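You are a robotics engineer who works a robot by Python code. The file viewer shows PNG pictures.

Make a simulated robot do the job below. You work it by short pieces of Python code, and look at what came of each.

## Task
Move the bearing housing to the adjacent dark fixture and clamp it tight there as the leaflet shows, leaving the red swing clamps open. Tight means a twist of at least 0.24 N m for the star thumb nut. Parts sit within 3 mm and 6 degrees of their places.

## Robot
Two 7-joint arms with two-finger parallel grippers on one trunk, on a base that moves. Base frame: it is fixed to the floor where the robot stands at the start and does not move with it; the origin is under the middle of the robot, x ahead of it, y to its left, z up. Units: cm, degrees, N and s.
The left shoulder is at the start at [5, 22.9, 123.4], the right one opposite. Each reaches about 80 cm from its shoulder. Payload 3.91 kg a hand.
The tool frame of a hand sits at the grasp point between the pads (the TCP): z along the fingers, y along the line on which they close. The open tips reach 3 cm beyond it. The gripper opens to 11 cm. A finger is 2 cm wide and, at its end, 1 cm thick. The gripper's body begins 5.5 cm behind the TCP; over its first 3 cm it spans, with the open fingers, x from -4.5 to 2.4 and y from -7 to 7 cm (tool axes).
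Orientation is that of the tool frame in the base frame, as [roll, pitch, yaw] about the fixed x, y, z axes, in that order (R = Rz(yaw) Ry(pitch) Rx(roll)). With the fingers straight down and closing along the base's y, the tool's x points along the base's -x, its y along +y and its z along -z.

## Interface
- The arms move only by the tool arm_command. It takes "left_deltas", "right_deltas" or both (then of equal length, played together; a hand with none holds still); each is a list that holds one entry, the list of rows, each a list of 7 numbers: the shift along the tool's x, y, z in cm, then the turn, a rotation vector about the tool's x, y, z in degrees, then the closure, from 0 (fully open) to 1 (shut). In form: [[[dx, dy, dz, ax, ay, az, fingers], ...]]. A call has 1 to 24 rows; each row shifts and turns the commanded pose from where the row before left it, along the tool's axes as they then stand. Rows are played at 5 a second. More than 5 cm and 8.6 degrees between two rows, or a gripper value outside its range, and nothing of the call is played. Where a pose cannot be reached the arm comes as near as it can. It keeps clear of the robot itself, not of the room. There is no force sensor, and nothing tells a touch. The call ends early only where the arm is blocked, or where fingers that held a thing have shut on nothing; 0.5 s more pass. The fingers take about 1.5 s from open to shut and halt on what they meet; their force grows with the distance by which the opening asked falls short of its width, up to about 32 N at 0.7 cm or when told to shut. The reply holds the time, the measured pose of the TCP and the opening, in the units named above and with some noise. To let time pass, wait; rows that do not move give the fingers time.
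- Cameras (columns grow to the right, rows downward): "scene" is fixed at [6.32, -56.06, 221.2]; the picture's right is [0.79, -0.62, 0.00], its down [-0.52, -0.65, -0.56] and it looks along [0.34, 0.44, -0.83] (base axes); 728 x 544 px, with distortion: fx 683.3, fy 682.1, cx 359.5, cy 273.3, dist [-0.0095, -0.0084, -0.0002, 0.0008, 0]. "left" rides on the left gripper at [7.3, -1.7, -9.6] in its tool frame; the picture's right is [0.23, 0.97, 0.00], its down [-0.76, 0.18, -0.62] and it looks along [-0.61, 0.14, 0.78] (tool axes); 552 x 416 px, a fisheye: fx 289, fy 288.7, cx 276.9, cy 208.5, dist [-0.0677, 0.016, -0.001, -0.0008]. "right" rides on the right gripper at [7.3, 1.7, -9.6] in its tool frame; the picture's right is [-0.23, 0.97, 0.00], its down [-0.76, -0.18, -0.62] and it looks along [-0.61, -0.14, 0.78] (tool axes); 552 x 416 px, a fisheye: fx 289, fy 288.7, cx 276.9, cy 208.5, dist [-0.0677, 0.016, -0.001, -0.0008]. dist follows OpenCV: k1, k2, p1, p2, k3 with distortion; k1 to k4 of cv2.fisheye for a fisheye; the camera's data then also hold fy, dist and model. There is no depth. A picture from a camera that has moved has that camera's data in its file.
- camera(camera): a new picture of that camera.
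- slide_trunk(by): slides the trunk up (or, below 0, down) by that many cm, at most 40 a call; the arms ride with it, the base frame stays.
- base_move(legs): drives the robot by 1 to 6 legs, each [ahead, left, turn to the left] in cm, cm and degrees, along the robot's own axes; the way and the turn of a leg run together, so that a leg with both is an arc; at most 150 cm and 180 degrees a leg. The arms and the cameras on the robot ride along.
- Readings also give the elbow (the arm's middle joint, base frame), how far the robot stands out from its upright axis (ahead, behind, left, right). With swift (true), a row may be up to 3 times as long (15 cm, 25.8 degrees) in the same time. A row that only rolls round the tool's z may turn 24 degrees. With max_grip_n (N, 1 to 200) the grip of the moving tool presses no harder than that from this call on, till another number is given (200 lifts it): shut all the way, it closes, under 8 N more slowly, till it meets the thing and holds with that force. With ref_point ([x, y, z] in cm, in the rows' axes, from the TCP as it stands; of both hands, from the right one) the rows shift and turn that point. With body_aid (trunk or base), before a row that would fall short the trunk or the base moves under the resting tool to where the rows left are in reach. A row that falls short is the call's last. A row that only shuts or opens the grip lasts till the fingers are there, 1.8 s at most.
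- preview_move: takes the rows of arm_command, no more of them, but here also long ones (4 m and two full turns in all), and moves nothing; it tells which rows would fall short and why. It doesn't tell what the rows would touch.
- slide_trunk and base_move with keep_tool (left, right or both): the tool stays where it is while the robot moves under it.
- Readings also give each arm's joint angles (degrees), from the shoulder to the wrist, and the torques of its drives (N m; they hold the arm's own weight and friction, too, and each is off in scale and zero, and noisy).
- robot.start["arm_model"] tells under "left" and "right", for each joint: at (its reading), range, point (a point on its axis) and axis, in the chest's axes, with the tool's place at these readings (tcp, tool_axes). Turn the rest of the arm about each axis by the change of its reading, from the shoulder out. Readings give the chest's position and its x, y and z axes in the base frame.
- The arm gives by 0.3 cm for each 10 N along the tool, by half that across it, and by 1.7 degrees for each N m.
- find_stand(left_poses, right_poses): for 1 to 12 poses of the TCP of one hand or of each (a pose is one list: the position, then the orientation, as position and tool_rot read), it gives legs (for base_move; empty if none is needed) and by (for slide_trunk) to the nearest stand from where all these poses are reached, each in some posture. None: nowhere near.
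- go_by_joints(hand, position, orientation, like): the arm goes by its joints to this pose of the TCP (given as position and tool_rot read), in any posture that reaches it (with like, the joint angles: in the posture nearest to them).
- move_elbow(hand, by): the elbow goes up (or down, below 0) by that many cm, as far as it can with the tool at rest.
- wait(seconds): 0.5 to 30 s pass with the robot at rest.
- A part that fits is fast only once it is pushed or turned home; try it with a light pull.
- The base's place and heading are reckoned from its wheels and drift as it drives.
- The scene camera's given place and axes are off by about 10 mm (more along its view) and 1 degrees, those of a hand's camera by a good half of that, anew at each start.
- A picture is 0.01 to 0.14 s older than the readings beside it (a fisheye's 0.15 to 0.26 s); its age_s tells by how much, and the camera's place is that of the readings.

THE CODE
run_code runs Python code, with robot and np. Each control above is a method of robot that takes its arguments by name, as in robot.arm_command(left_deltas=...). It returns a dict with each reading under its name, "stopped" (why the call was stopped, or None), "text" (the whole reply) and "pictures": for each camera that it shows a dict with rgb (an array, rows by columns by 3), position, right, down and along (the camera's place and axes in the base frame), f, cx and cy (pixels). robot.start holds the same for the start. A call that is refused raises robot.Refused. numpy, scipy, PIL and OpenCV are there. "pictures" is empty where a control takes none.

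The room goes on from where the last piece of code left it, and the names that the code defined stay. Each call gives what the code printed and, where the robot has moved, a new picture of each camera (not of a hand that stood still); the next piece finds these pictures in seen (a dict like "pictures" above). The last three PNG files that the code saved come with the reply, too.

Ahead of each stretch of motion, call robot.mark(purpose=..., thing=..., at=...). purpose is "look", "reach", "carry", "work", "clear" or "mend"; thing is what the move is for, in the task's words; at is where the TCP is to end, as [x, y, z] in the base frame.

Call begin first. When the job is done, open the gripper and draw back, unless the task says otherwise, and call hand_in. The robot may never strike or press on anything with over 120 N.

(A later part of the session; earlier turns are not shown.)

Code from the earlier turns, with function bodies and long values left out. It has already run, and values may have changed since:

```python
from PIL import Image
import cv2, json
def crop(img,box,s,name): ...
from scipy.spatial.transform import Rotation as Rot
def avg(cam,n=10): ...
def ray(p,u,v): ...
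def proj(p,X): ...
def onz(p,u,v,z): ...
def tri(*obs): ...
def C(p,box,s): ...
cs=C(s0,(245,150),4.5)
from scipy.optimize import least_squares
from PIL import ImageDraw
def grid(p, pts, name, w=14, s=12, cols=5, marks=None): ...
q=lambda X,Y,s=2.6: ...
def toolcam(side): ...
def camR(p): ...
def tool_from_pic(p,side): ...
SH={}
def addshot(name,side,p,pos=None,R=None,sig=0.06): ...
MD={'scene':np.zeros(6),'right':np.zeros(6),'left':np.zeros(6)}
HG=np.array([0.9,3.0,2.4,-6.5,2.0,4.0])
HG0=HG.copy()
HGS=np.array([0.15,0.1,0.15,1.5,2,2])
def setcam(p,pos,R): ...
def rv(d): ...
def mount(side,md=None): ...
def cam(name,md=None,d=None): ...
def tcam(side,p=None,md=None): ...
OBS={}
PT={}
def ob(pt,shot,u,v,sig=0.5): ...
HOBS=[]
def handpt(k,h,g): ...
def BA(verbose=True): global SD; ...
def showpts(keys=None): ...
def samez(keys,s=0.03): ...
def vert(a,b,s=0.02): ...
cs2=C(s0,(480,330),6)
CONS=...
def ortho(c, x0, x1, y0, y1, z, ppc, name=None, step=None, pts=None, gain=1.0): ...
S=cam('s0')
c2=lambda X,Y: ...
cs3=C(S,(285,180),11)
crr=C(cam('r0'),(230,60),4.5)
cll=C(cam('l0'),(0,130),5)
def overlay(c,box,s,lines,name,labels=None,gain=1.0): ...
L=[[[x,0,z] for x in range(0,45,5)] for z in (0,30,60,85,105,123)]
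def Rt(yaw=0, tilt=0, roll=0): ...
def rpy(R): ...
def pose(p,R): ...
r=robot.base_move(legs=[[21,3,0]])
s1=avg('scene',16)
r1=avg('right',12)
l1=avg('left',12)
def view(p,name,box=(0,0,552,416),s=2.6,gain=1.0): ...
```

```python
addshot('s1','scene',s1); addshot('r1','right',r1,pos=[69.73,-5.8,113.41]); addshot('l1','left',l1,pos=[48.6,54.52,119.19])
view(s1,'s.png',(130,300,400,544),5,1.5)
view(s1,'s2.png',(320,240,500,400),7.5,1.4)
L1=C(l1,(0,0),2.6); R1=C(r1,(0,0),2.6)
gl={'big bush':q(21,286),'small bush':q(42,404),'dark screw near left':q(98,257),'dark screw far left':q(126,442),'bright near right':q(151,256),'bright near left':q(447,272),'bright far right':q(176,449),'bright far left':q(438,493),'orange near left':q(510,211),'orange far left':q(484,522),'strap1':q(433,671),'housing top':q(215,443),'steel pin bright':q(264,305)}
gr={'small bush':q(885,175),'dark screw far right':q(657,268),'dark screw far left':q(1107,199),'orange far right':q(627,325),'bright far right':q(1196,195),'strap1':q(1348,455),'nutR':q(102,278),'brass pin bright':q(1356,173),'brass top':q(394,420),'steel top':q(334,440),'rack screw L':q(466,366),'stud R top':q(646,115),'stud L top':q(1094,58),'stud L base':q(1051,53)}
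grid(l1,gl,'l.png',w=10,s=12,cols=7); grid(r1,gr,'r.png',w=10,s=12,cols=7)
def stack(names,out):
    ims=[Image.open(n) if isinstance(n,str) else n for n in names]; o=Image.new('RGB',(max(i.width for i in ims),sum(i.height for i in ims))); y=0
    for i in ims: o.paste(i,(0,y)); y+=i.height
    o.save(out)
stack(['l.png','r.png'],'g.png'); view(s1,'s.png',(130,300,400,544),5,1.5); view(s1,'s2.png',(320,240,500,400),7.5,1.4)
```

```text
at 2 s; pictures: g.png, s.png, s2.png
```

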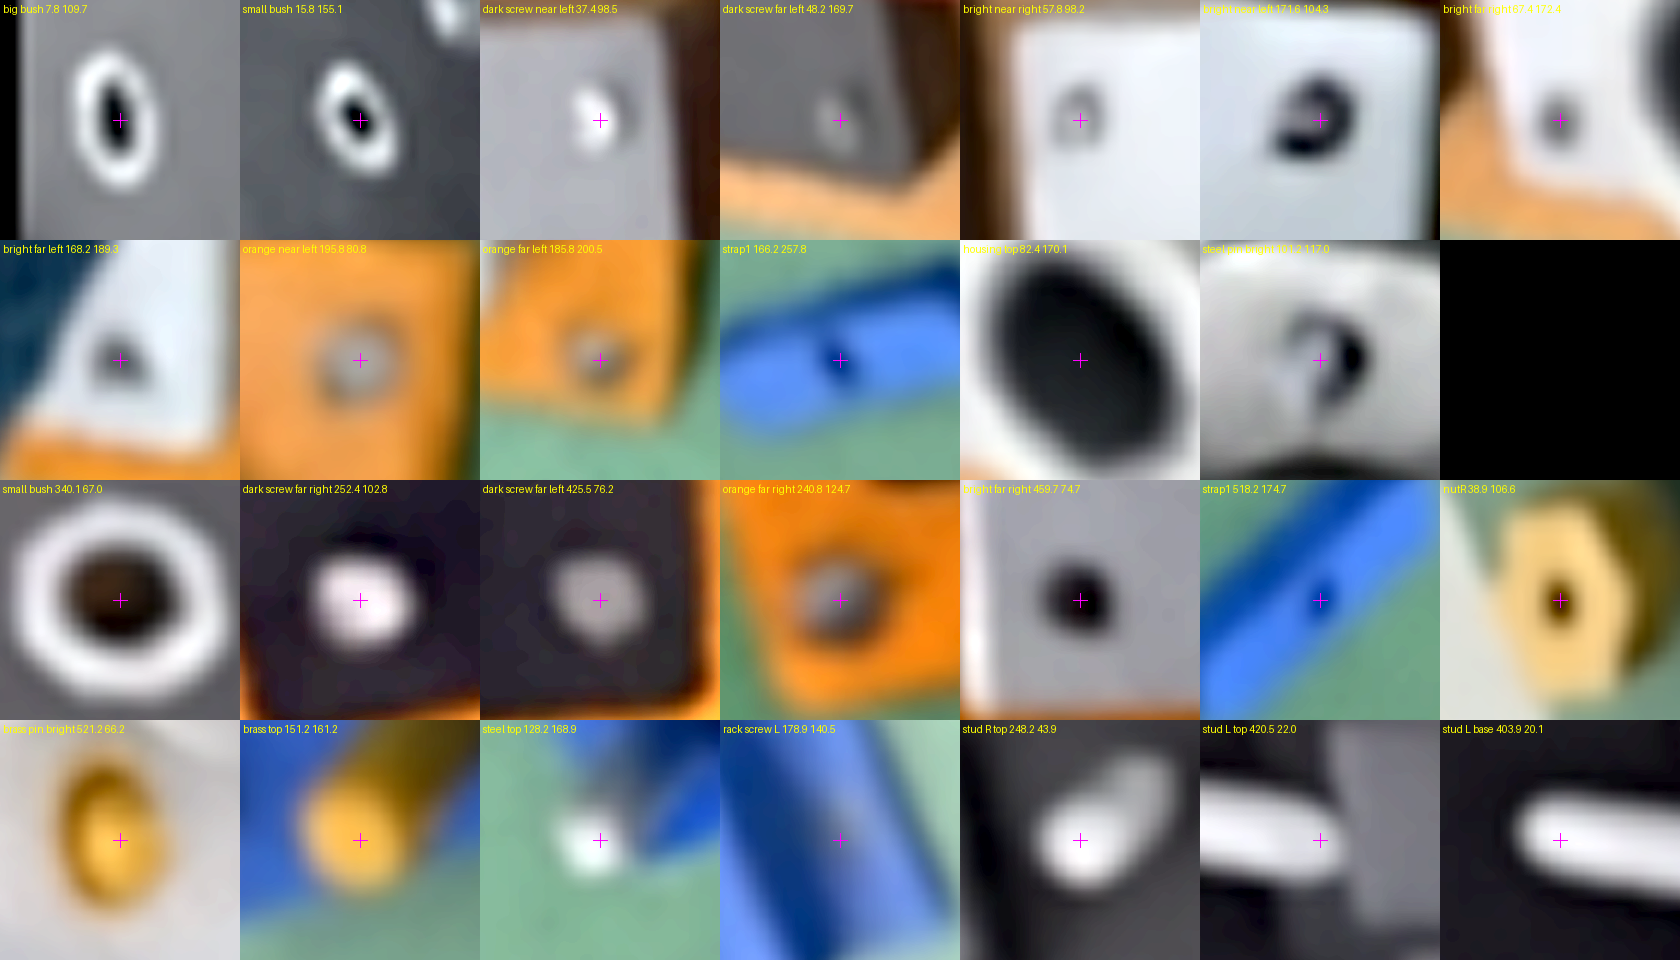

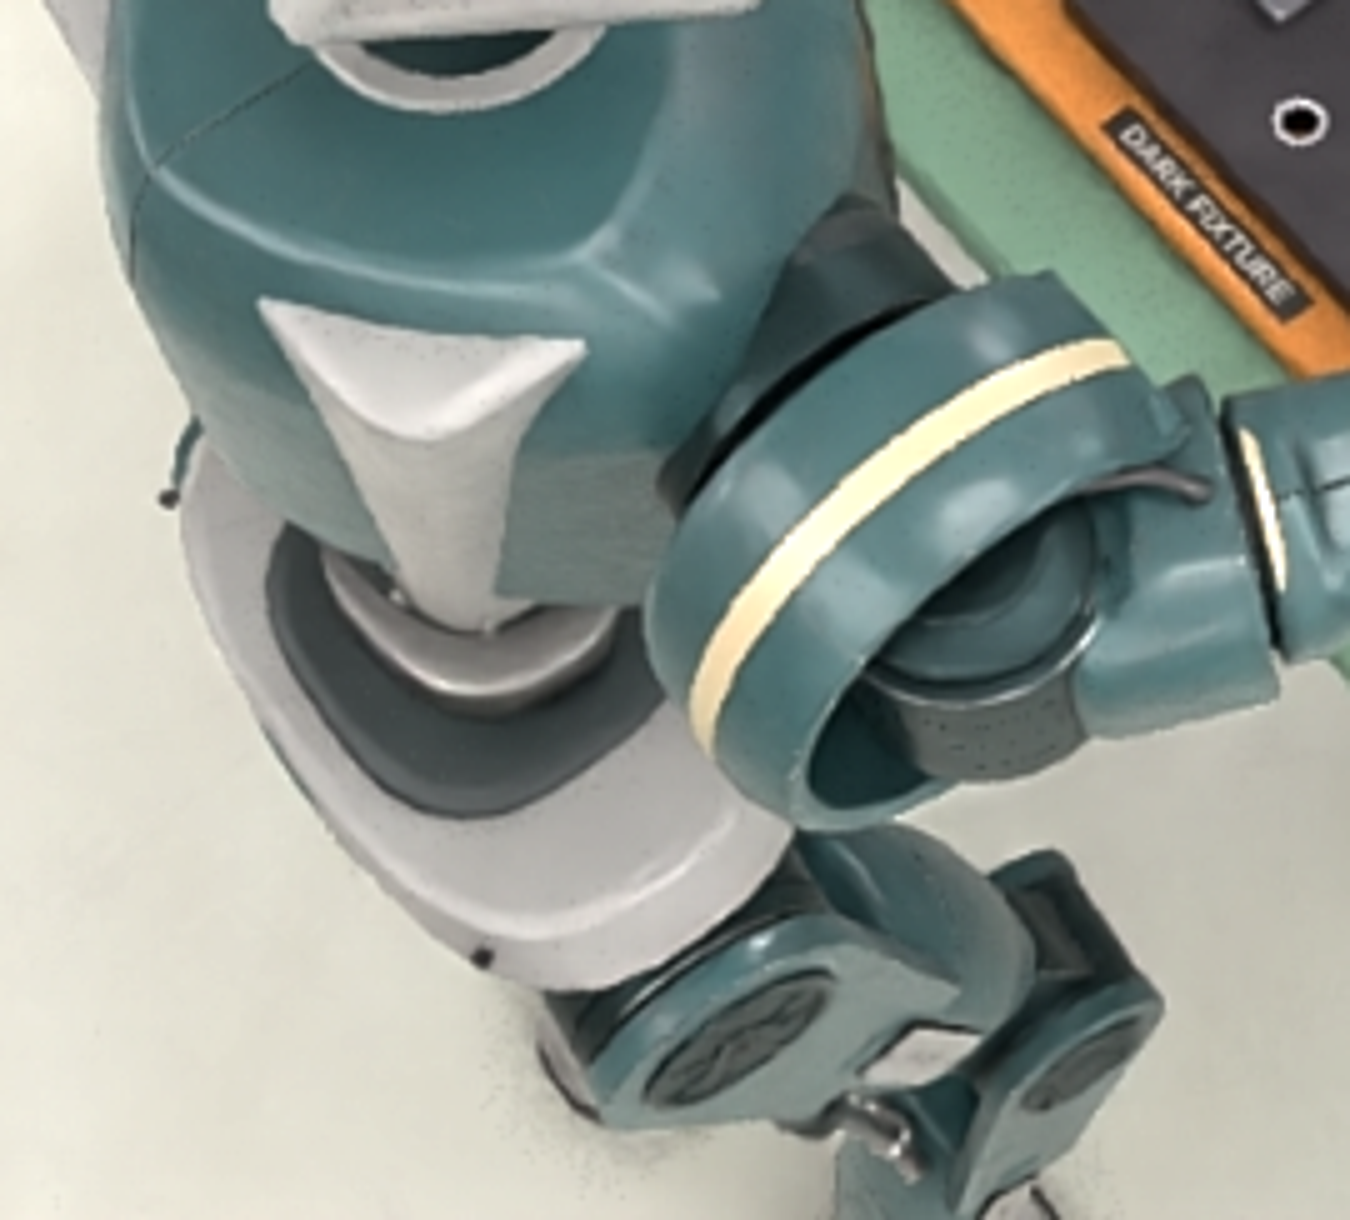

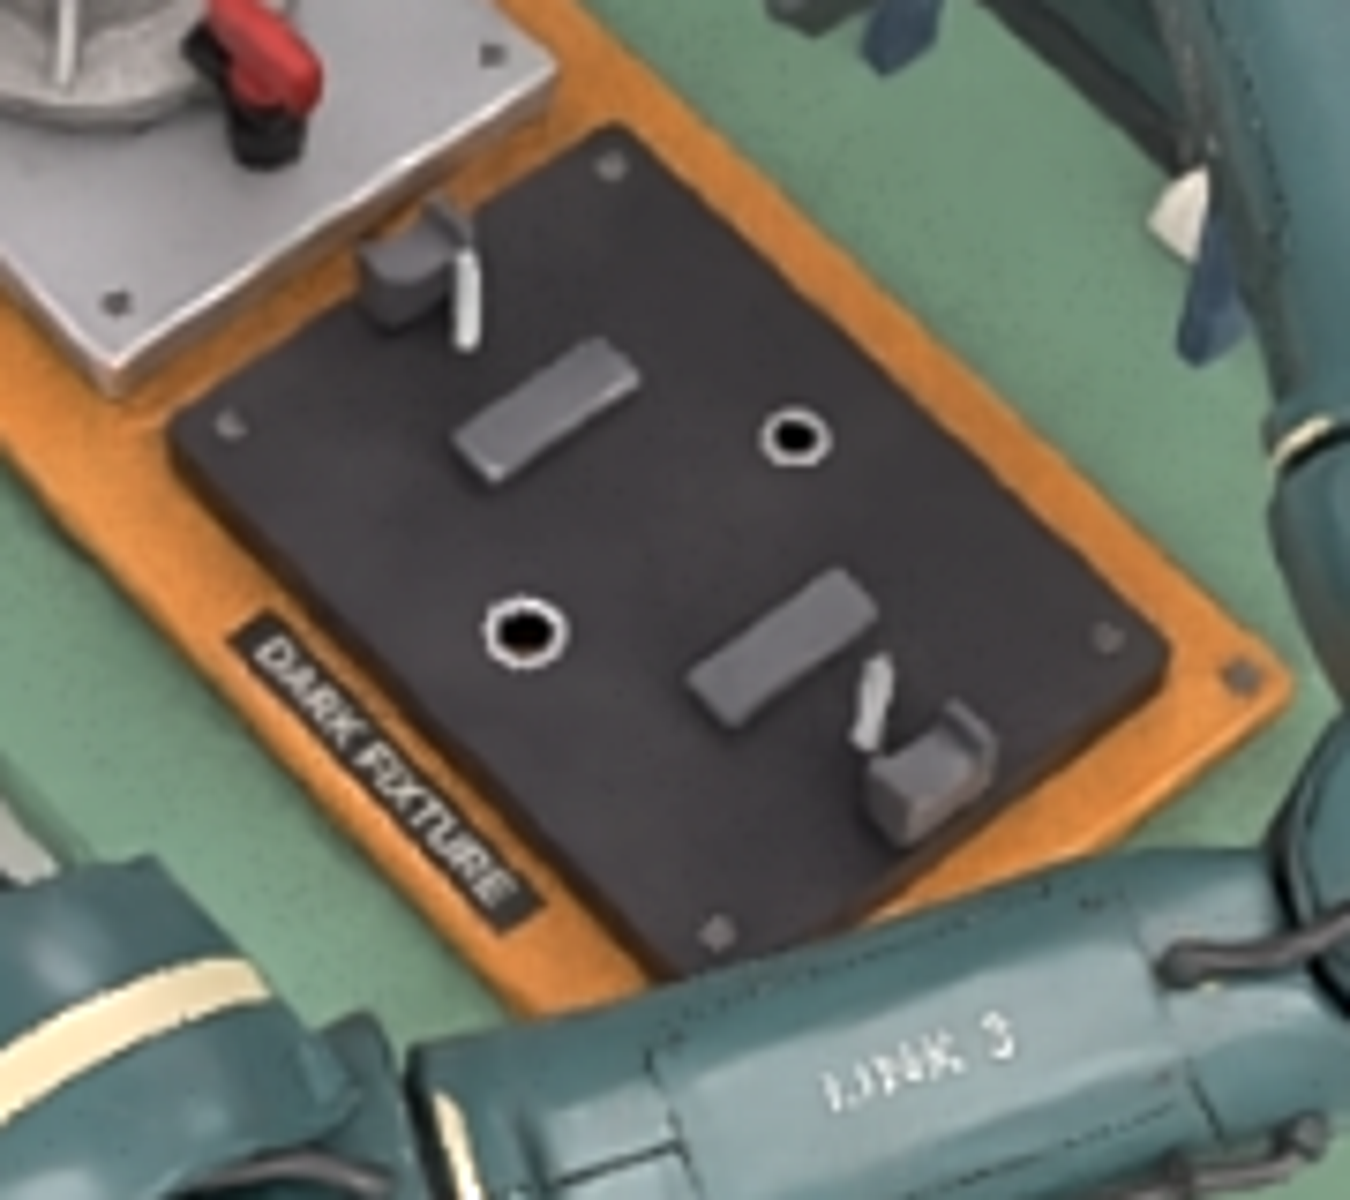

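```python
ST={0:np.zeros(3),1:np.zeros(3)}; REF=1; STAND=1
for k in SH: SH[k]['st']=0 if (k.endswith('0') or k[0]=='s') else 1
_addshot=addshot
def addshot(name,side,p,pos=None,R=None,sig=0.06):
    _addshot(name,side,p,pos,R,sig); SH[name]['st']=0 if side=='scene' else STAND
PIV=np.array([63.,10,0])
def stx(e,pos,R):
    Q=rv([0,0,e[2]]); return PIV+Q@(pos-PIV)+[e[0],e[1],0],Q@R
def cam(name,md=None,d=None,st=None):
    s=SH[name]; md=md or MD; e0=(st or ST)[s['st']]
    if s['side']=='scene':
        R=camR(s['p']); e=md['scene']; return setcam(s['p'],*stx(e0,s['p']['position']+R@e[:3],R@rv(e[3:])))
    d=s['d'] if d is None else d
    t,Rm=mount(s['side'],md); R=rv(d[3:])@s['R']
    return setcam(s['p'],*stx(e0,s['pos']+d[:3]+R@t,R@Rm))
def toolpose(name):
    s=SH[name]; return stx(ST[s['st']],s['pos']+s['d'][:3],rv(s['d'][3:])@s['R'])
def BA(verbose=True):
    names=[k for k in OBS if len(OBS[k])>=2]
    for k in names:
        if k not in PT: PT[k]=tri(*[(cam(s),o[0],o[1]) for s,o in OBS[k].items()])[0]
    used=sorted({s for k in names for s in OBS[k]}); hs=[s for s in used if SH[s]['side']!='scene']
    sts=[k for k in ST if k!=REF]
    byshot={s:[k for k in names if s in OBS[k]] for s in used}
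    oo={s:np.array([OBS[k][s] for k in byshot[s]]) for s in used}
    x0=np.concatenate([MD['scene'],MD['right'],MD['left'],HG]+[SH[s]['d'] for s in hs]+[PT[k] for k in names]+[ST[k] for k in sts])
    def unpack(x):
        md={'scene':x[:6],'right':x[6:12],'left':x[12:18]}; g=x[18:24]
        ds={s:x[24+6*i:30+6*i] for i,s in enumerate(hs)}; o=24+6*len(hs); o2=o+3*len(names)
        st={k:x[o2+3*i:o2+3*i+3] for i,k in enumerate(sts)}; st[REF]=np.zeros(3)
        return md,g,ds,{k:x[o+3*i:o+3*i+3] for i,k in enumerate(names)},st
    cache={}
    def f(x,rep=False):
        md,g,ds,P,st=unpack(x)
        r=[md['scene']/[1,1,2,1,1,1],md['right']/[.5,.5,.8,.6,.6,.6],md['left']/[.5,.5,.8,.6,.6,.6],(g-HG0)/HGS]+[st[k]/[1,1,1.5] for k in sts]
        for s in hs: r.append(ds[s]/np.array([SH[s]['sig']]*3+[SH[s].get('asig',0.06)]*3))
        for s in used:
            o=oo[s]; X=np.array([P[k] for k in byshot[s]])
            key=(md[SH[s]['side']].tobytes(),ds[s].tobytes() if s in ds else 0,st[SH[s]['st']].tobytes(),X.tobytes())
            if cache.get(s,(0,))[0]!=key: cache[s]=(key,proj(cam(s,md,ds.get(s),st),X)-o[:,:2])
            e=cache[s][1]
            r.append((e/o[:,2:]).ravel())
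            if rep:
                bad=[(k,ee.round(1).tolist()) for k,ee,o_ in zip(byshot[s],e,o) if np.hypot(*ee)>2.5*o_[2]]
                if bad: print(s,'rms %.2f'%np.sqrt((e**2).mean()),bad)
        for side in ('right','left'):
            h=[a for a in HOBS if a[0]==side]; o=np.array([a[3:] for a in h])
            e=proj(tcam(side,None,md),[handpt(a[1],a[2],g) for a in h])-o[:,:2]; r.append((e/o[:,2:]).ravel())
            if rep and verbose: print(side,'hand rms %.2f'%np.sqrt((e**2).mean()))
        for c in CONS:
            try: r.append(np.atleast_1d(c(P)))
            except KeyError: pass
        return np.concatenate(r)
    res=least_squares(f,x0,loss='soft_l1',f_scale=2.0,x_scale='jac',max_nfev=25,ftol=1e-5)
    md,g,ds,P,st=unpack(res.x); MD.update(md); HG[:]=g; PT.update(P); ST.update(st)
    for s in hs: SH[s]['d']=ds[s]
    f(res.x,True)
    sd=np.sqrt(np.diag(np.linalg.pinv(res.jac.T@res.jac))); global SD; SD=unpack(sd)
    if verbose:
        for k in MD: print(k,MD[k].round(2),SD[0][k].round(2))
        print(HG.round(2),{k:v.round(2) for k,v in ST.items()})
for k,(u,v) in gl.items(): ob(k,'l1',u-(.3 if 'bush' in k else 0),v-.1,0.5)
for k,(u,v) in gr.items(): ob(k,'r1',u-(.7 if 'brass' in k or 'steel' in k else 0),v,1.2 if ('stud' in k or 'top' in k or 'pin' in k or 'rack' in k) else .5)
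c=C(s1,(320,240),7.5)
for k,(X,Y) in {'big bush':(525,632),'small bush':(796,436),'dark screw far left':(611,164),'dark screw near left':(230,425),'dark screw near right':(717,931),'dark screw far right':(1107,636),'orange far right':(1241,677),'bright near right':(116,301),'bright far right':(491,54)}.items(): ob(k,'s1',*c(X,Y)[1:],0.3)
del OBS['dark screw near left']['s0']
import time; t=time.time(); BA(); showpts(); print(time.time()-t)
```

```text
right hand rms 0.46
left hand rms 0.32
scene [ 0.38 -0.34  0.03  0.74 -0.71  0.7 ] [0.67 0.6  0.46 0.22 0.26 0.15]
right [-0.16 -0.24 -0.5  -0.52 -0.22 -0.1 ] [0.04 0.08 0.1  0.21 0.16 0.1 ]
left [-0.43 -0.46  1.02  0.1   0.27  0.17] [0.03 0.08 0.09 0.17 0.11 0.07]
[ 0.94  2.98  2.38 -6.35  2.43  4.43] {0: array([0.46, 0.15, 0.08]), 1: array([0., 0., 0.])}
small bush [69.25  1.53 89.8 ] [0.13 0.09 0.19]
big bush [58.48  1.44 89.8 ] [0.11 0.1  0.19]
dark screw far right [71.62 -9.58 89.93] [0.13 0.11 0.18]
dark screw near left [56.14 12.6  89.93] [0.11 0.1  0.18]
dark screw near right [56.36 -9.67 89.93] [0.11 0.11 0.18]
orange far right [ 74.93 -12.28  87.67] [0.15 0.12 0.2 ]
bright near right [56.13 18.35 89.95] [0.11 0.09 0.18]
bright near left [55.88 40.59 89.95] [0.12 0.09 0.18]
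bright far left [71.03 40.67 89.95] [0.17 0.11 0.18]
orange near left [52.48 43.31 87.66] [0.12 0.09 0.2 ]
orange far left [74.49 43.46 87.67] [0.19 0.11 0.2 ]
housing top [63.59 29.52 98.6 ] [0.17 0.16 0.23]
brass pin bright [69.   29.21 92.22] [0.3  0.54 0.58]
stud R top [63.98 -7.63 94.08] [0.16 0.12 0.33]
stud R base [63.98 -7.63 89.8 ] [0.16 0.12 0.36]
stud L top [63.82 10.65 94.15] [0.15 0.14 0.29]
stud L base [63.82 10.65 89.74] [0.15 0.14 0.33]
strap1 [92.86 38.83 86.91] [0.25 0.14 0.26]
nutR [ 59.23 -44.57  88.21] [0.16 0.22 0.2 ]
brass top [ 75.17 -25.23  91.01] [0.26 0.25 0.39]
steel top [ 75.15 -29.49  91.21] [0.26 0.27 0.36]
rack screw L [ 75.13 -22.22  86.05] [0.2  0.17 0.27]
orange near right [ 52.97 -12.48  87.66] [0.13 0.13 0.2 ]
dark screw far left [71.43 12.73 89.94] [0.13 0.1  0.18]
bright far right [71.28 18.43 89.94] [0.14 0.1  0.18]
0.5079739093780518
at 2 s; pictures: none, as the robot has not moved
```

```python
CMD={'left':np.array([48.6,54.52,119.17,0,0,0,11.]),'right':np.array([69.73,-5.8,113.41,0,0,0,11.])} # x y z yaw tilt roll opening
def W(side,prev=None,**k):
    w=(CMD[side] if prev is None else prev).copy()
    for a,v in k.items():
        if a=='p': w[:len(v)]=v
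        elif a=='d': w[:len(v)]+=v
        else: w[['x','y','z','yaw','tilt','roll','o'].index(a)]=v
    return w
def plan(side,wps,sm=2):
    # wps: dicts; v = cm per row, w = deg per row, n = least rows
    pts=[CMD[side].copy()]; ts=[0.]
    for k in wps:
        k=dict(k); v=k.pop('v',4.2); wv=k.pop('w',8.3); n=k.pop('n',0.01)
        w=W(side,pts[-1],**k); d=w-pts[-1]
        ts.append(ts[-1]+max(np.linalg.norm(d[:3])/v,np.linalg.norm(d[3:6])/wv,n)); pts.append(w)
    return np.array(ts),np.array(pts),sm
def sample(pl,N=None):
    ts,pts,sm=pl; T=ts[-1]+sm; N=N or max(1,int(np.ceil(T-1e-6))); out=[]
    for i in range(1,N+1):
        tt=np.linspace(T*i/N-sm,T*i/N,21)
        out.append([np.interp(tt,ts,pts[:,j]).mean() for j in range(7)])
    out[-1]=pts[-1]
    return np.array(out)
def torows(side,S):
    rows=[]; a=CMD[side]
    for b in S:
        Ra,Rb=Rt(*a[3:6]),Rt(*b[3:6])
        rows.append([round(float(x),5) for x in list(Ra.T@(b[:3]-a[:3]))+list(Rot.from_matrix(Ra.T@Rb).as_rotvec(degrees=True))+[min(1,max(0,1-b[6]/11))]]); a=b
    return rows
def yawof(r,side):
    R=Rot.from_euler('xyz',r[side+'_tool_rot'],degrees=True).as_matrix()@np.diag([-1.,1,-1])
    e=Rot.from_matrix(R).as_euler('ZYX',degrees=True); y=(e[0]-CMD[side][3]+180)%360-180+CMD[side][3]
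    return np.array([y,-e[1],e[2]])
LOG=[]
def rep(r,side):
    p=np.array(r[side+'_position']); a=yawof(r,side)
    print(side,'cmd',CMD[side].round(2),'err',(p-CMD[side][:3]).round(2),(a-CMD[side][3:6]).round(1),'open',r[side+'_opening'],'\n   q',r[side+'_joint angles'],'tq',r[side+'_joint torques'],'stop',r['stopped'])
def go(left=None,right=None,sm=2,preview=False,quiet=False,**kw):
    pls={s:plan(s,w,sm) for s,w in (('left',left),('right',right)) if w}
    N=max(len(sample(p)) for p in pls.values())
    Ss={s:sample(p,N) for s,p in pls.items()}
    if preview:
        k=int(np.ceil(N/24)); idx=sorted(set(list(range(k-1,N,k))+[N-1]))
        print(N,robot.preview_move(**{s+'_deltas':[torows(s,S[idx])] for s,S in Ss.items()})['text']); return
    global last
    for i in range(0,N,24):
        r=robot.arm_command(**{s+'_deltas':[torows(s,S[i:i+24])] for s,S in Ss.items()},**kw); last=r
        for s,S in Ss.items(): CMD[s]=S[i:i+24][-1].copy()
        LOG.append(({s:CMD[s].copy() for s in CMD},{k:v for k,v in r.items() if k!='pictures'}))
        if r['stopped']: print('STOPPED',r['text']); break
    if not quiet:
        for s in Ss: rep(r,s)
    return r
hc=np.mean([PT[k] for k in PT if k.startswith('bright')],0); print(hc)
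mvL=[dict(p=[63.5,38.65,103],yaw=-90,o=7)]; mvR=[dict(p=[75.17,-25.23,103])]
go(mvL,mvR,preview=True)
```

```text
[63.58031135 29.51029723 89.94645527]
13 every row is in reach
at 2 s; pictures: scene
```

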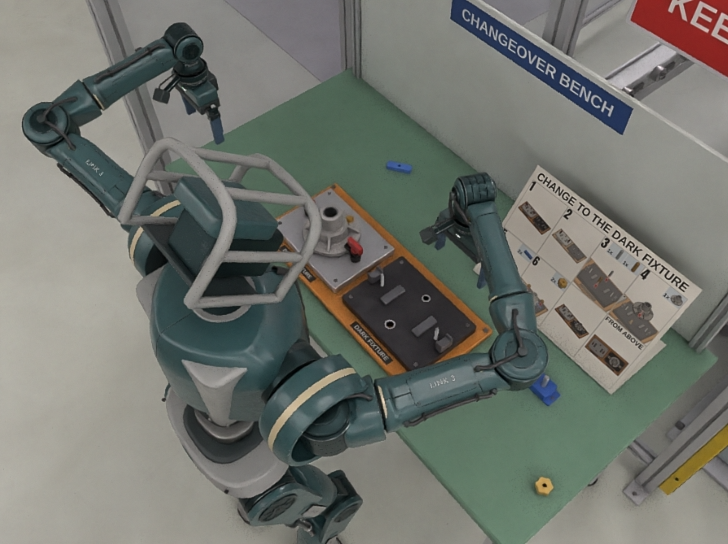

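```python
robot.mark(purpose='reach',thing='left red swing clamp (right hand to the brass pin)',at=[63.5,38.65,103])
r=go(mvL,mvR)
def shot(name,side,n=10):
    p=avg(side,n); pp,RR=tool_from_pic(p,side); ests=[pp]
    if side in last['pictures']: ests.append(tool_from_pic(last['pictures'][side],side)[0])
    rd=np.array(last[side+'_position'])
    addshot(name,side,p,pos=(pp+rd)/2); SH[name]['cmd']=CMD[side].copy()
    print(name,'pic-cmd',[(e-CMD[side][:3]).round(2) for e in ests],'read-cmd',(rd-CMD[side][:3]).round(2),'rot',Rot.from_matrix(RR@Rt(*CMD[side][3:6]).T).as_rotvec(degrees=True).round(2))
    return p
l2=shot('l2','left'); r2=shot('r2','right')
view(l2,'l.png',(0,0,552,330)); view(r2,'r.png',(0,0,552,310))
```

```text
left cmd [ 63.5   38.65 103.   -90.     0.     0.     7.  ] err [-0.05 -0.05  0.07] [-0.1 -0.1  0.1] open 7.1 
   q [45.4, 63.4, -36.8, 108.2, 75.6, -106.3, -56.3] tq [9.73, 5.45, 5.39, 1.13, -0.07, -0.15, 0.06] stop None
right cmd [ 75.17 -25.23 103.     0.     0.     0.    11.  ] err [ 0.06 -0.04  0.06] [ 0.  -0.   0.1] open 11.01 
   q [83.6, 46.1, -82.7, 81.2, -94.8, 92.0, -145.2] tq [13.69, 0.23, 8.36, 2.21, 0.07, 0.02, -0.09] stop None
l2 pic-cmd [array([0.05, 0.08, 0.18])] read-cmd [-0.05 -0.05  0.07] rot [-0.08 -0.02 -0.12]
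r2 pic-cmd [array([ 0.02, -0.19,  0.09])] read-cmd [ 0.06 -0.04  0.06] rot [ 0.05 -0.04 -0.07]
at 5 s; pictures: scene, right, left, l.png, r.png
```

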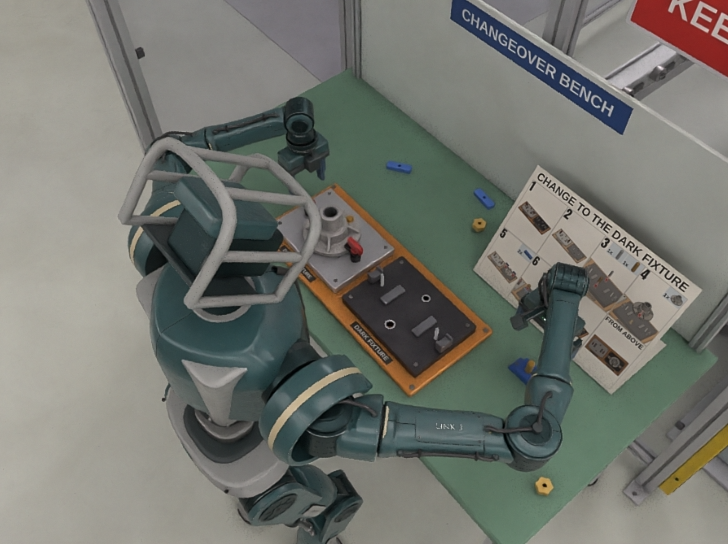

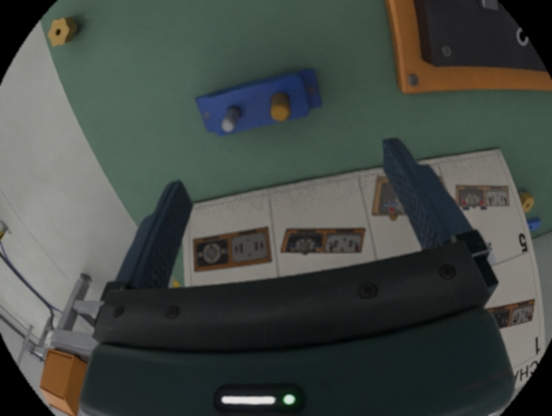

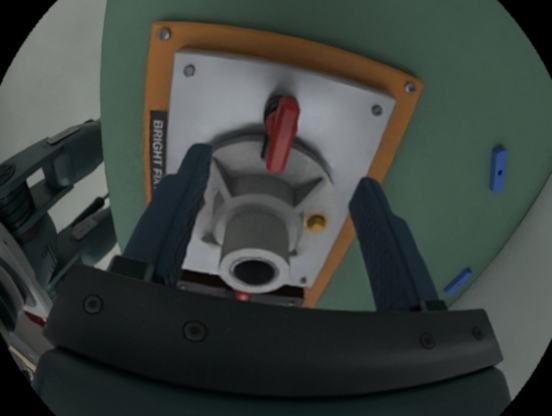

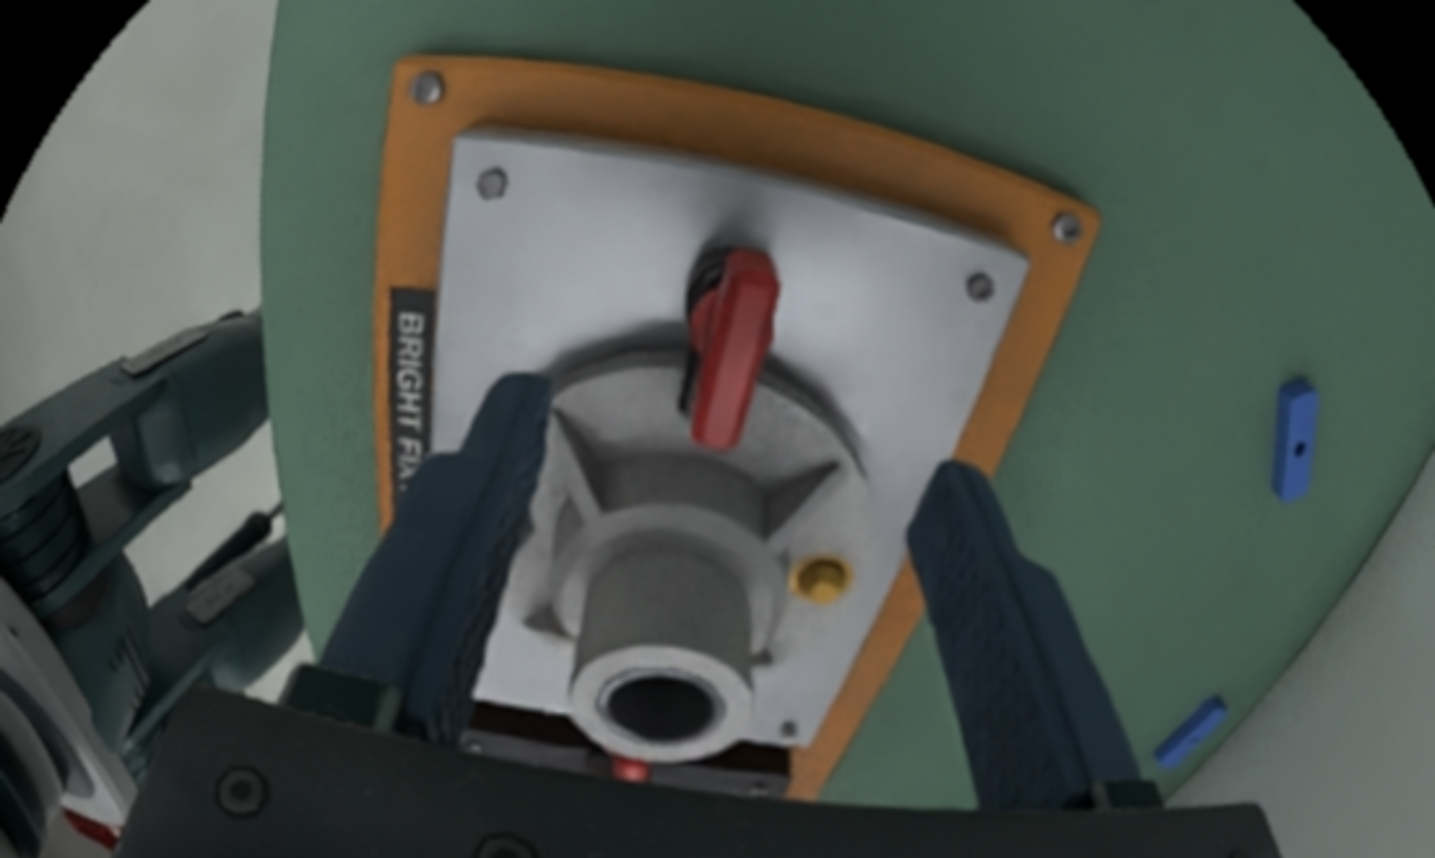

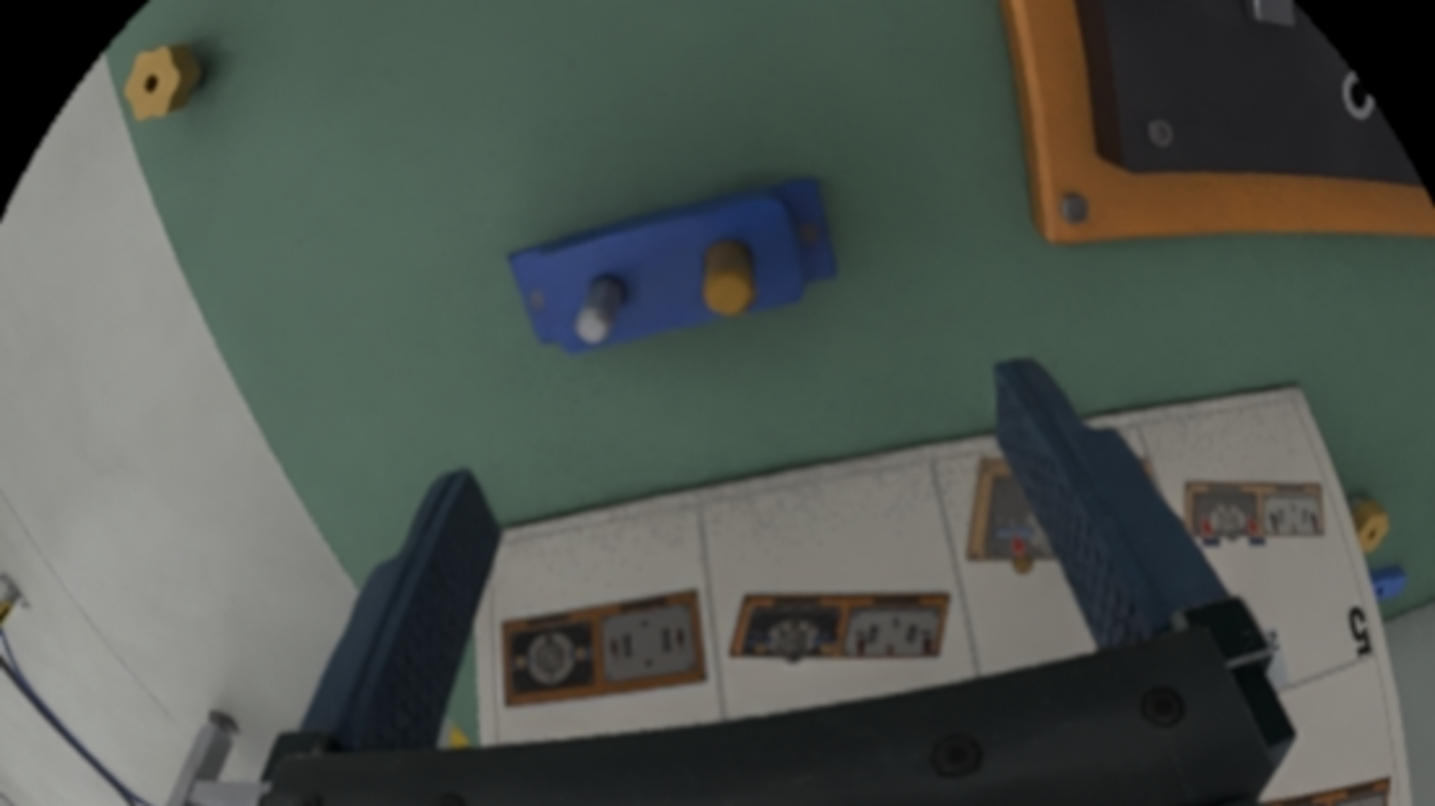

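```python
r2b=avg('right',40)
a=r2b['rgb'][215:280,185:375][::-1,::-1].astype(np.float32)
a=cv2.resize(a,None,fx=9,fy=9,interpolation=cv2.INTER_LANCZOS4); a=a+1.2*(a-cv2.GaussianBlur(a,(0,0),9))
Image.fromarray(np.clip(a*1.7,0,255).astype(np.uint8)).save('leaf.png')
gl={'bright near left':q(492,183),'bright far right':q(789,729),'bright far left':q(980,286),'orange near left':q(426,87),'orange far left':q(1067,228),'strap1':q(1299,449),'strap2':q(1195,735),'housing top':q(661,703),'dark screw far left':q(759,791),'dark screw near left':q(476,748),'brass hole bright':q(822,579)}
gr={'dark screw far right':q(1161,133),'orange far right':q(1074,208),'nutR':q(151,83),'brass top':q(729,292),'steel top':q(592,326),'rack screw L':q(809,233),'rack screw R':q(537,298),'small bush':q(1358,95),'nutL':q(1373,533)}
grid(l2,gl,'l.png',w=12,s=10,cols=7); grid(r2,gr,'r.png',w=12,s=10,cols=7); stack(['l.png','r.png'],'g.png')
import os
os.remove('l.png'); os.remove('r.png')
view(l2,'l.png',(190,80,350,310),5.5,1.4)
```

```text
at 5 s; pictures: leaf.png, g.png, l.png
```

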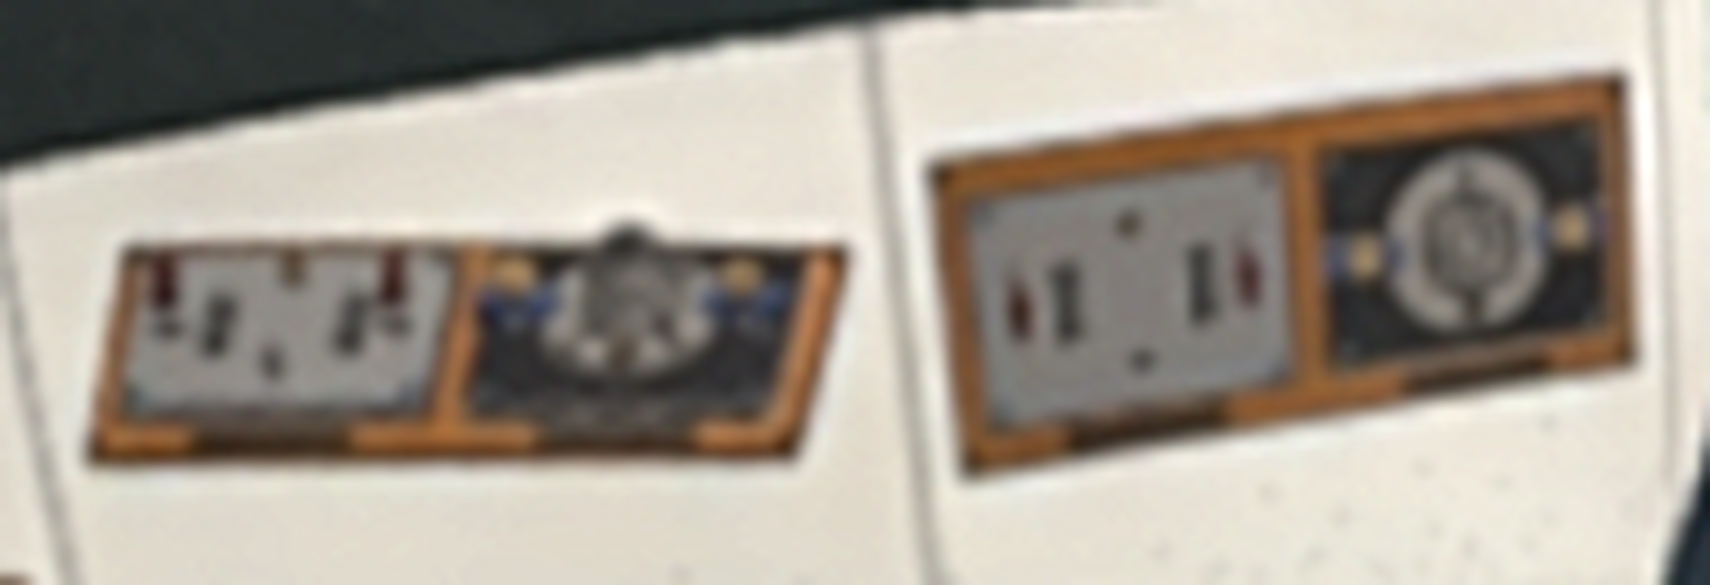

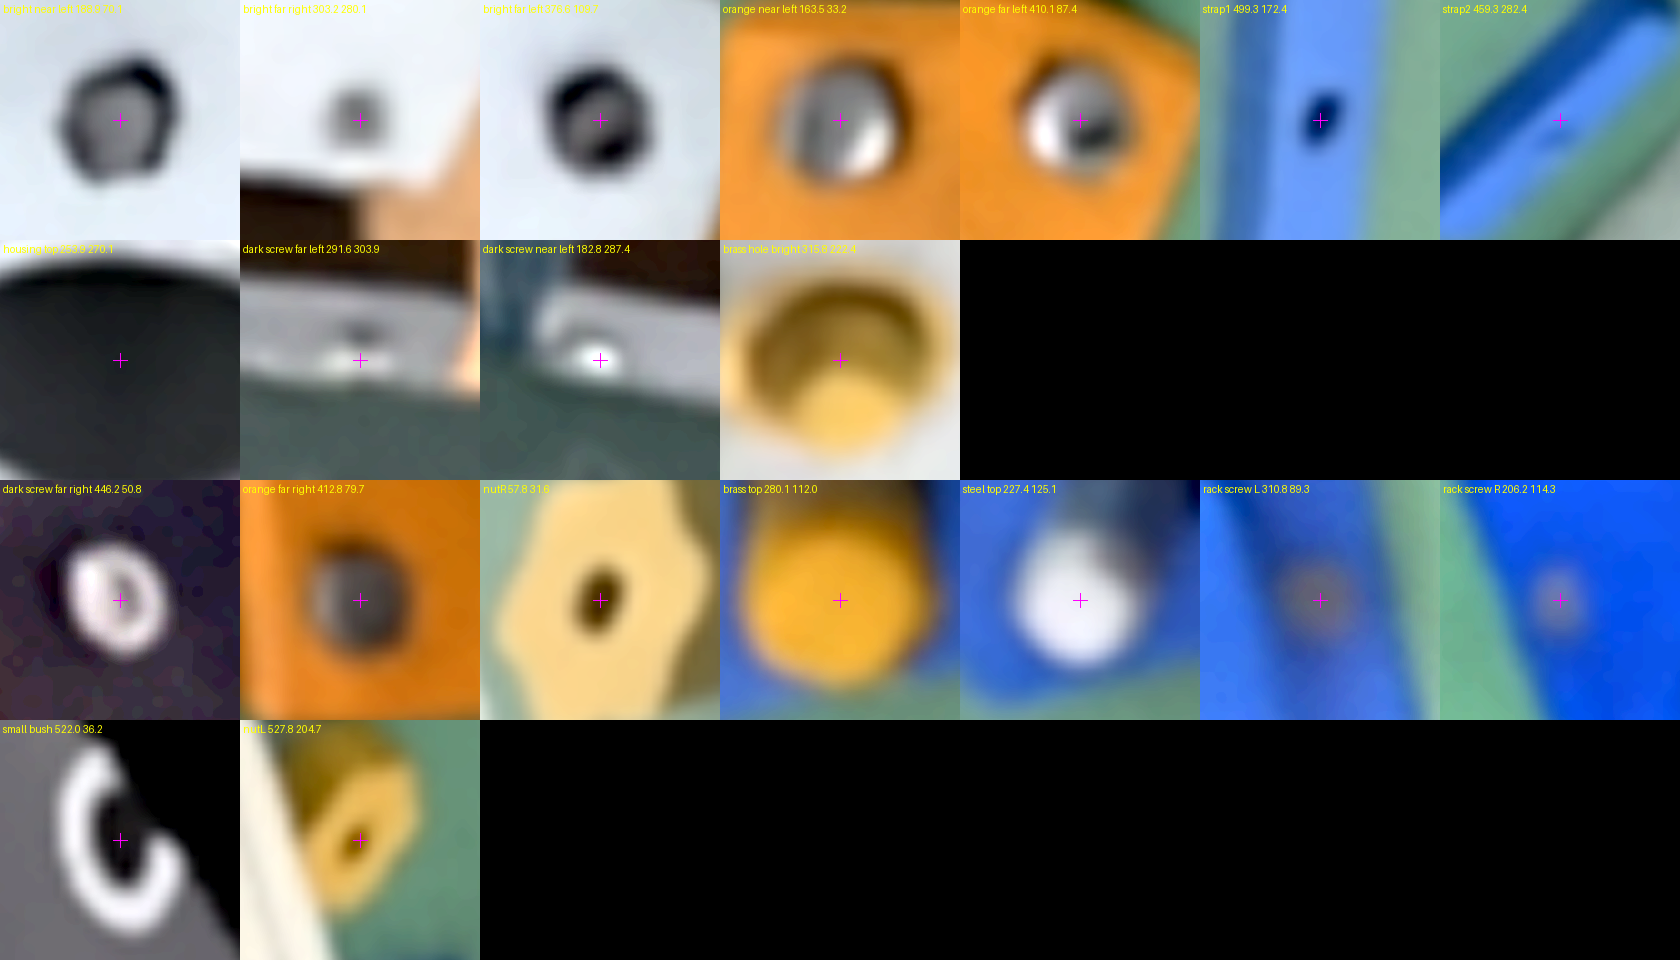

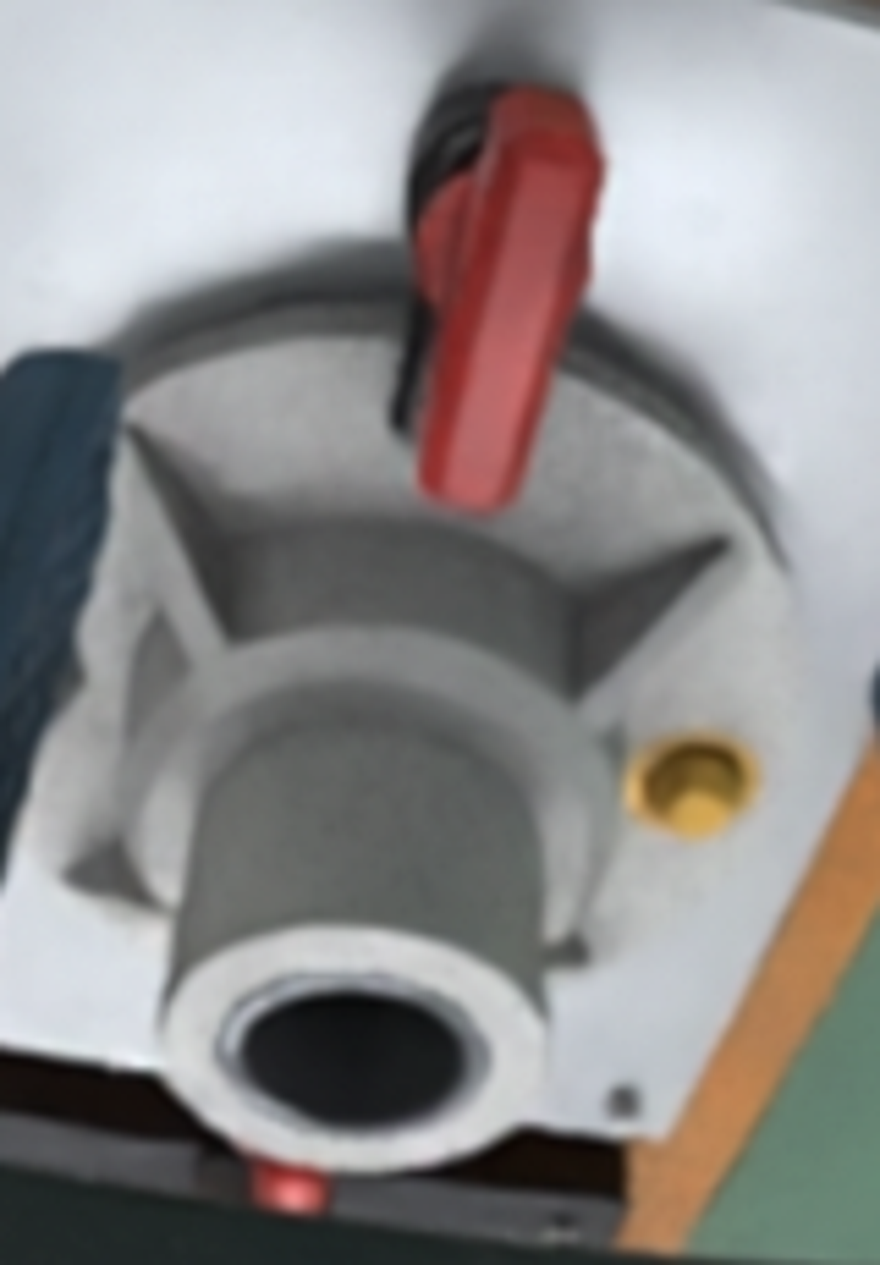

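```python
for k,(u,v) in gl.items():
    if k=='strap2': u,v=458.8,284.0
    if k in('brass hole bright',): continue
    ob(k,'l2',u,v,1.2 if ('dark' in k or 'top' in k) else 0.5)
for k,(u,v) in gr.items(): ob(k,'r2',u-(.4 if k=='nutL' else 0),v+(1 if 'top' in k else 0),1 if 'top' in k else .5)
ob('strap2','s0',*cs(1076,213)[1:]); ob('nutL','s0',*cs(1055,329)[1:]); ob('rack screw R','s0',*cs2(434,407)[1:])
CONS+=[samez(['strap1','strap2']),samez(['nutL','nutR']),samez(['rack screw L','rack screw R'])]
BA(); showpts()
a=r2b['rgb'][224:270,226:276][::-1,::-1].astype(np.float32)
b=r2b['rgb'][218:264,320:370][::-1,::-1].astype(np.float32)
o=[]
for t in (a,b):
    t=cv2.resize(t,None,fx=16,fy=16,interpolation=cv2.INTER_LANCZOS4); t=t+1.0*(t-cv2.GaussianBlur(t,(0,0),16)); o.append(np.clip((t-20)*2.8,0,255).astype(np.uint8))
Image.fromarray(np.hstack(o)).save('leaf.png')
ortho(cam('l2'),58,69,25,44,96,60,'l.png',1,gain=1.4)
```

```text
right hand rms 0.50
left hand rms 0.32
scene [ 0.   -0.24 -0.2   0.79 -0.55  0.65] [0.55 0.52 0.32 0.19 0.2  0.13]
right [-0.15 -0.27 -0.51 -0.64 -0.3  -0.07] [0.03 0.07 0.09 0.13 0.11 0.07]
left [-0.43 -0.48  1.    0.01  0.25  0.16] [0.03 0.07 0.09 0.1  0.08 0.07]
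[ 0.94  2.98  2.39 -6.35  2.43  4.44] {0: array([0.39, 0.14, 0.08]), 1: array([0., 0., 0.])}
small bush [69.26  1.47 89.81] [0.07 0.07 0.14]
big bush [58.47  1.39 89.81] [0.08 0.08 0.14]
dark screw far right [71.63 -9.63 89.96] [0.07 0.07 0.13]
dark screw near left [56.12 12.56 89.95] [0.07 0.08 0.13]
dark screw near right [56.34 -9.73 89.95] [0.08 0.08 0.14]
orange far right [ 74.94 -12.36  87.7 ] [0.08 0.07 0.14]
bright near right [56.12 18.31 89.96] [0.07 0.08 0.13]
bright near left [55.86 40.56 89.96] [0.06 0.06 0.13]
bright far left [71.1  40.67 89.95] [0.08 0.06 0.13]
orange near left [52.45 43.27 87.7 ] [0.07 0.06 0.14]
orange far left [74.51 43.41 87.7 ] [0.09 0.07 0.14]
housing top [63.6  29.5  98.55] [0.1  0.13 0.17]
brass pin bright [69.04 29.21 92.18] [0.28 0.54 0.56]
stud R top [63.98 -7.68 94.09] [0.13 0.1  0.32]
stud R base [63.98 -7.68 89.82] [0.14 0.1  0.34]
stud L top [63.83 10.61 94.16] [0.12 0.14 0.27]
stud L base [63.83 10.61 89.75] [0.12 0.14 0.31]
strap1 [92.96 38.78 86.96] [0.14 0.09 0.16]
nutR [ 59.17 -44.67  88.31] [0.1  0.13 0.16]
brass top [ 75.17 -25.32  91.06] [0.15 0.11 0.32]
steel top [ 75.18 -29.7   91.2 ] [0.16 0.15 0.34]
rack screw L [ 75.09 -22.29  86.22] [0.1  0.08 0.2 ]
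orange near right [ 52.94 -12.54  87.7 ] [0.1  0.1  0.14]
dark screw far left [71.44 12.68 89.96] [0.08 0.08 0.13]
bright far right [71.28 18.39 89.95] [0.08 0.08 0.13]
strap2 [102.8   16.47  86.95] [0.18 0.13 0.16]
rack screw R [ 75.12 -32.78  86.22] [0.11 0.11 0.2 ]
nutL [95.03 10.43 88.31] [0.18 0.18 0.16]
at 5 s; pictures: leaf.png, l.png
```

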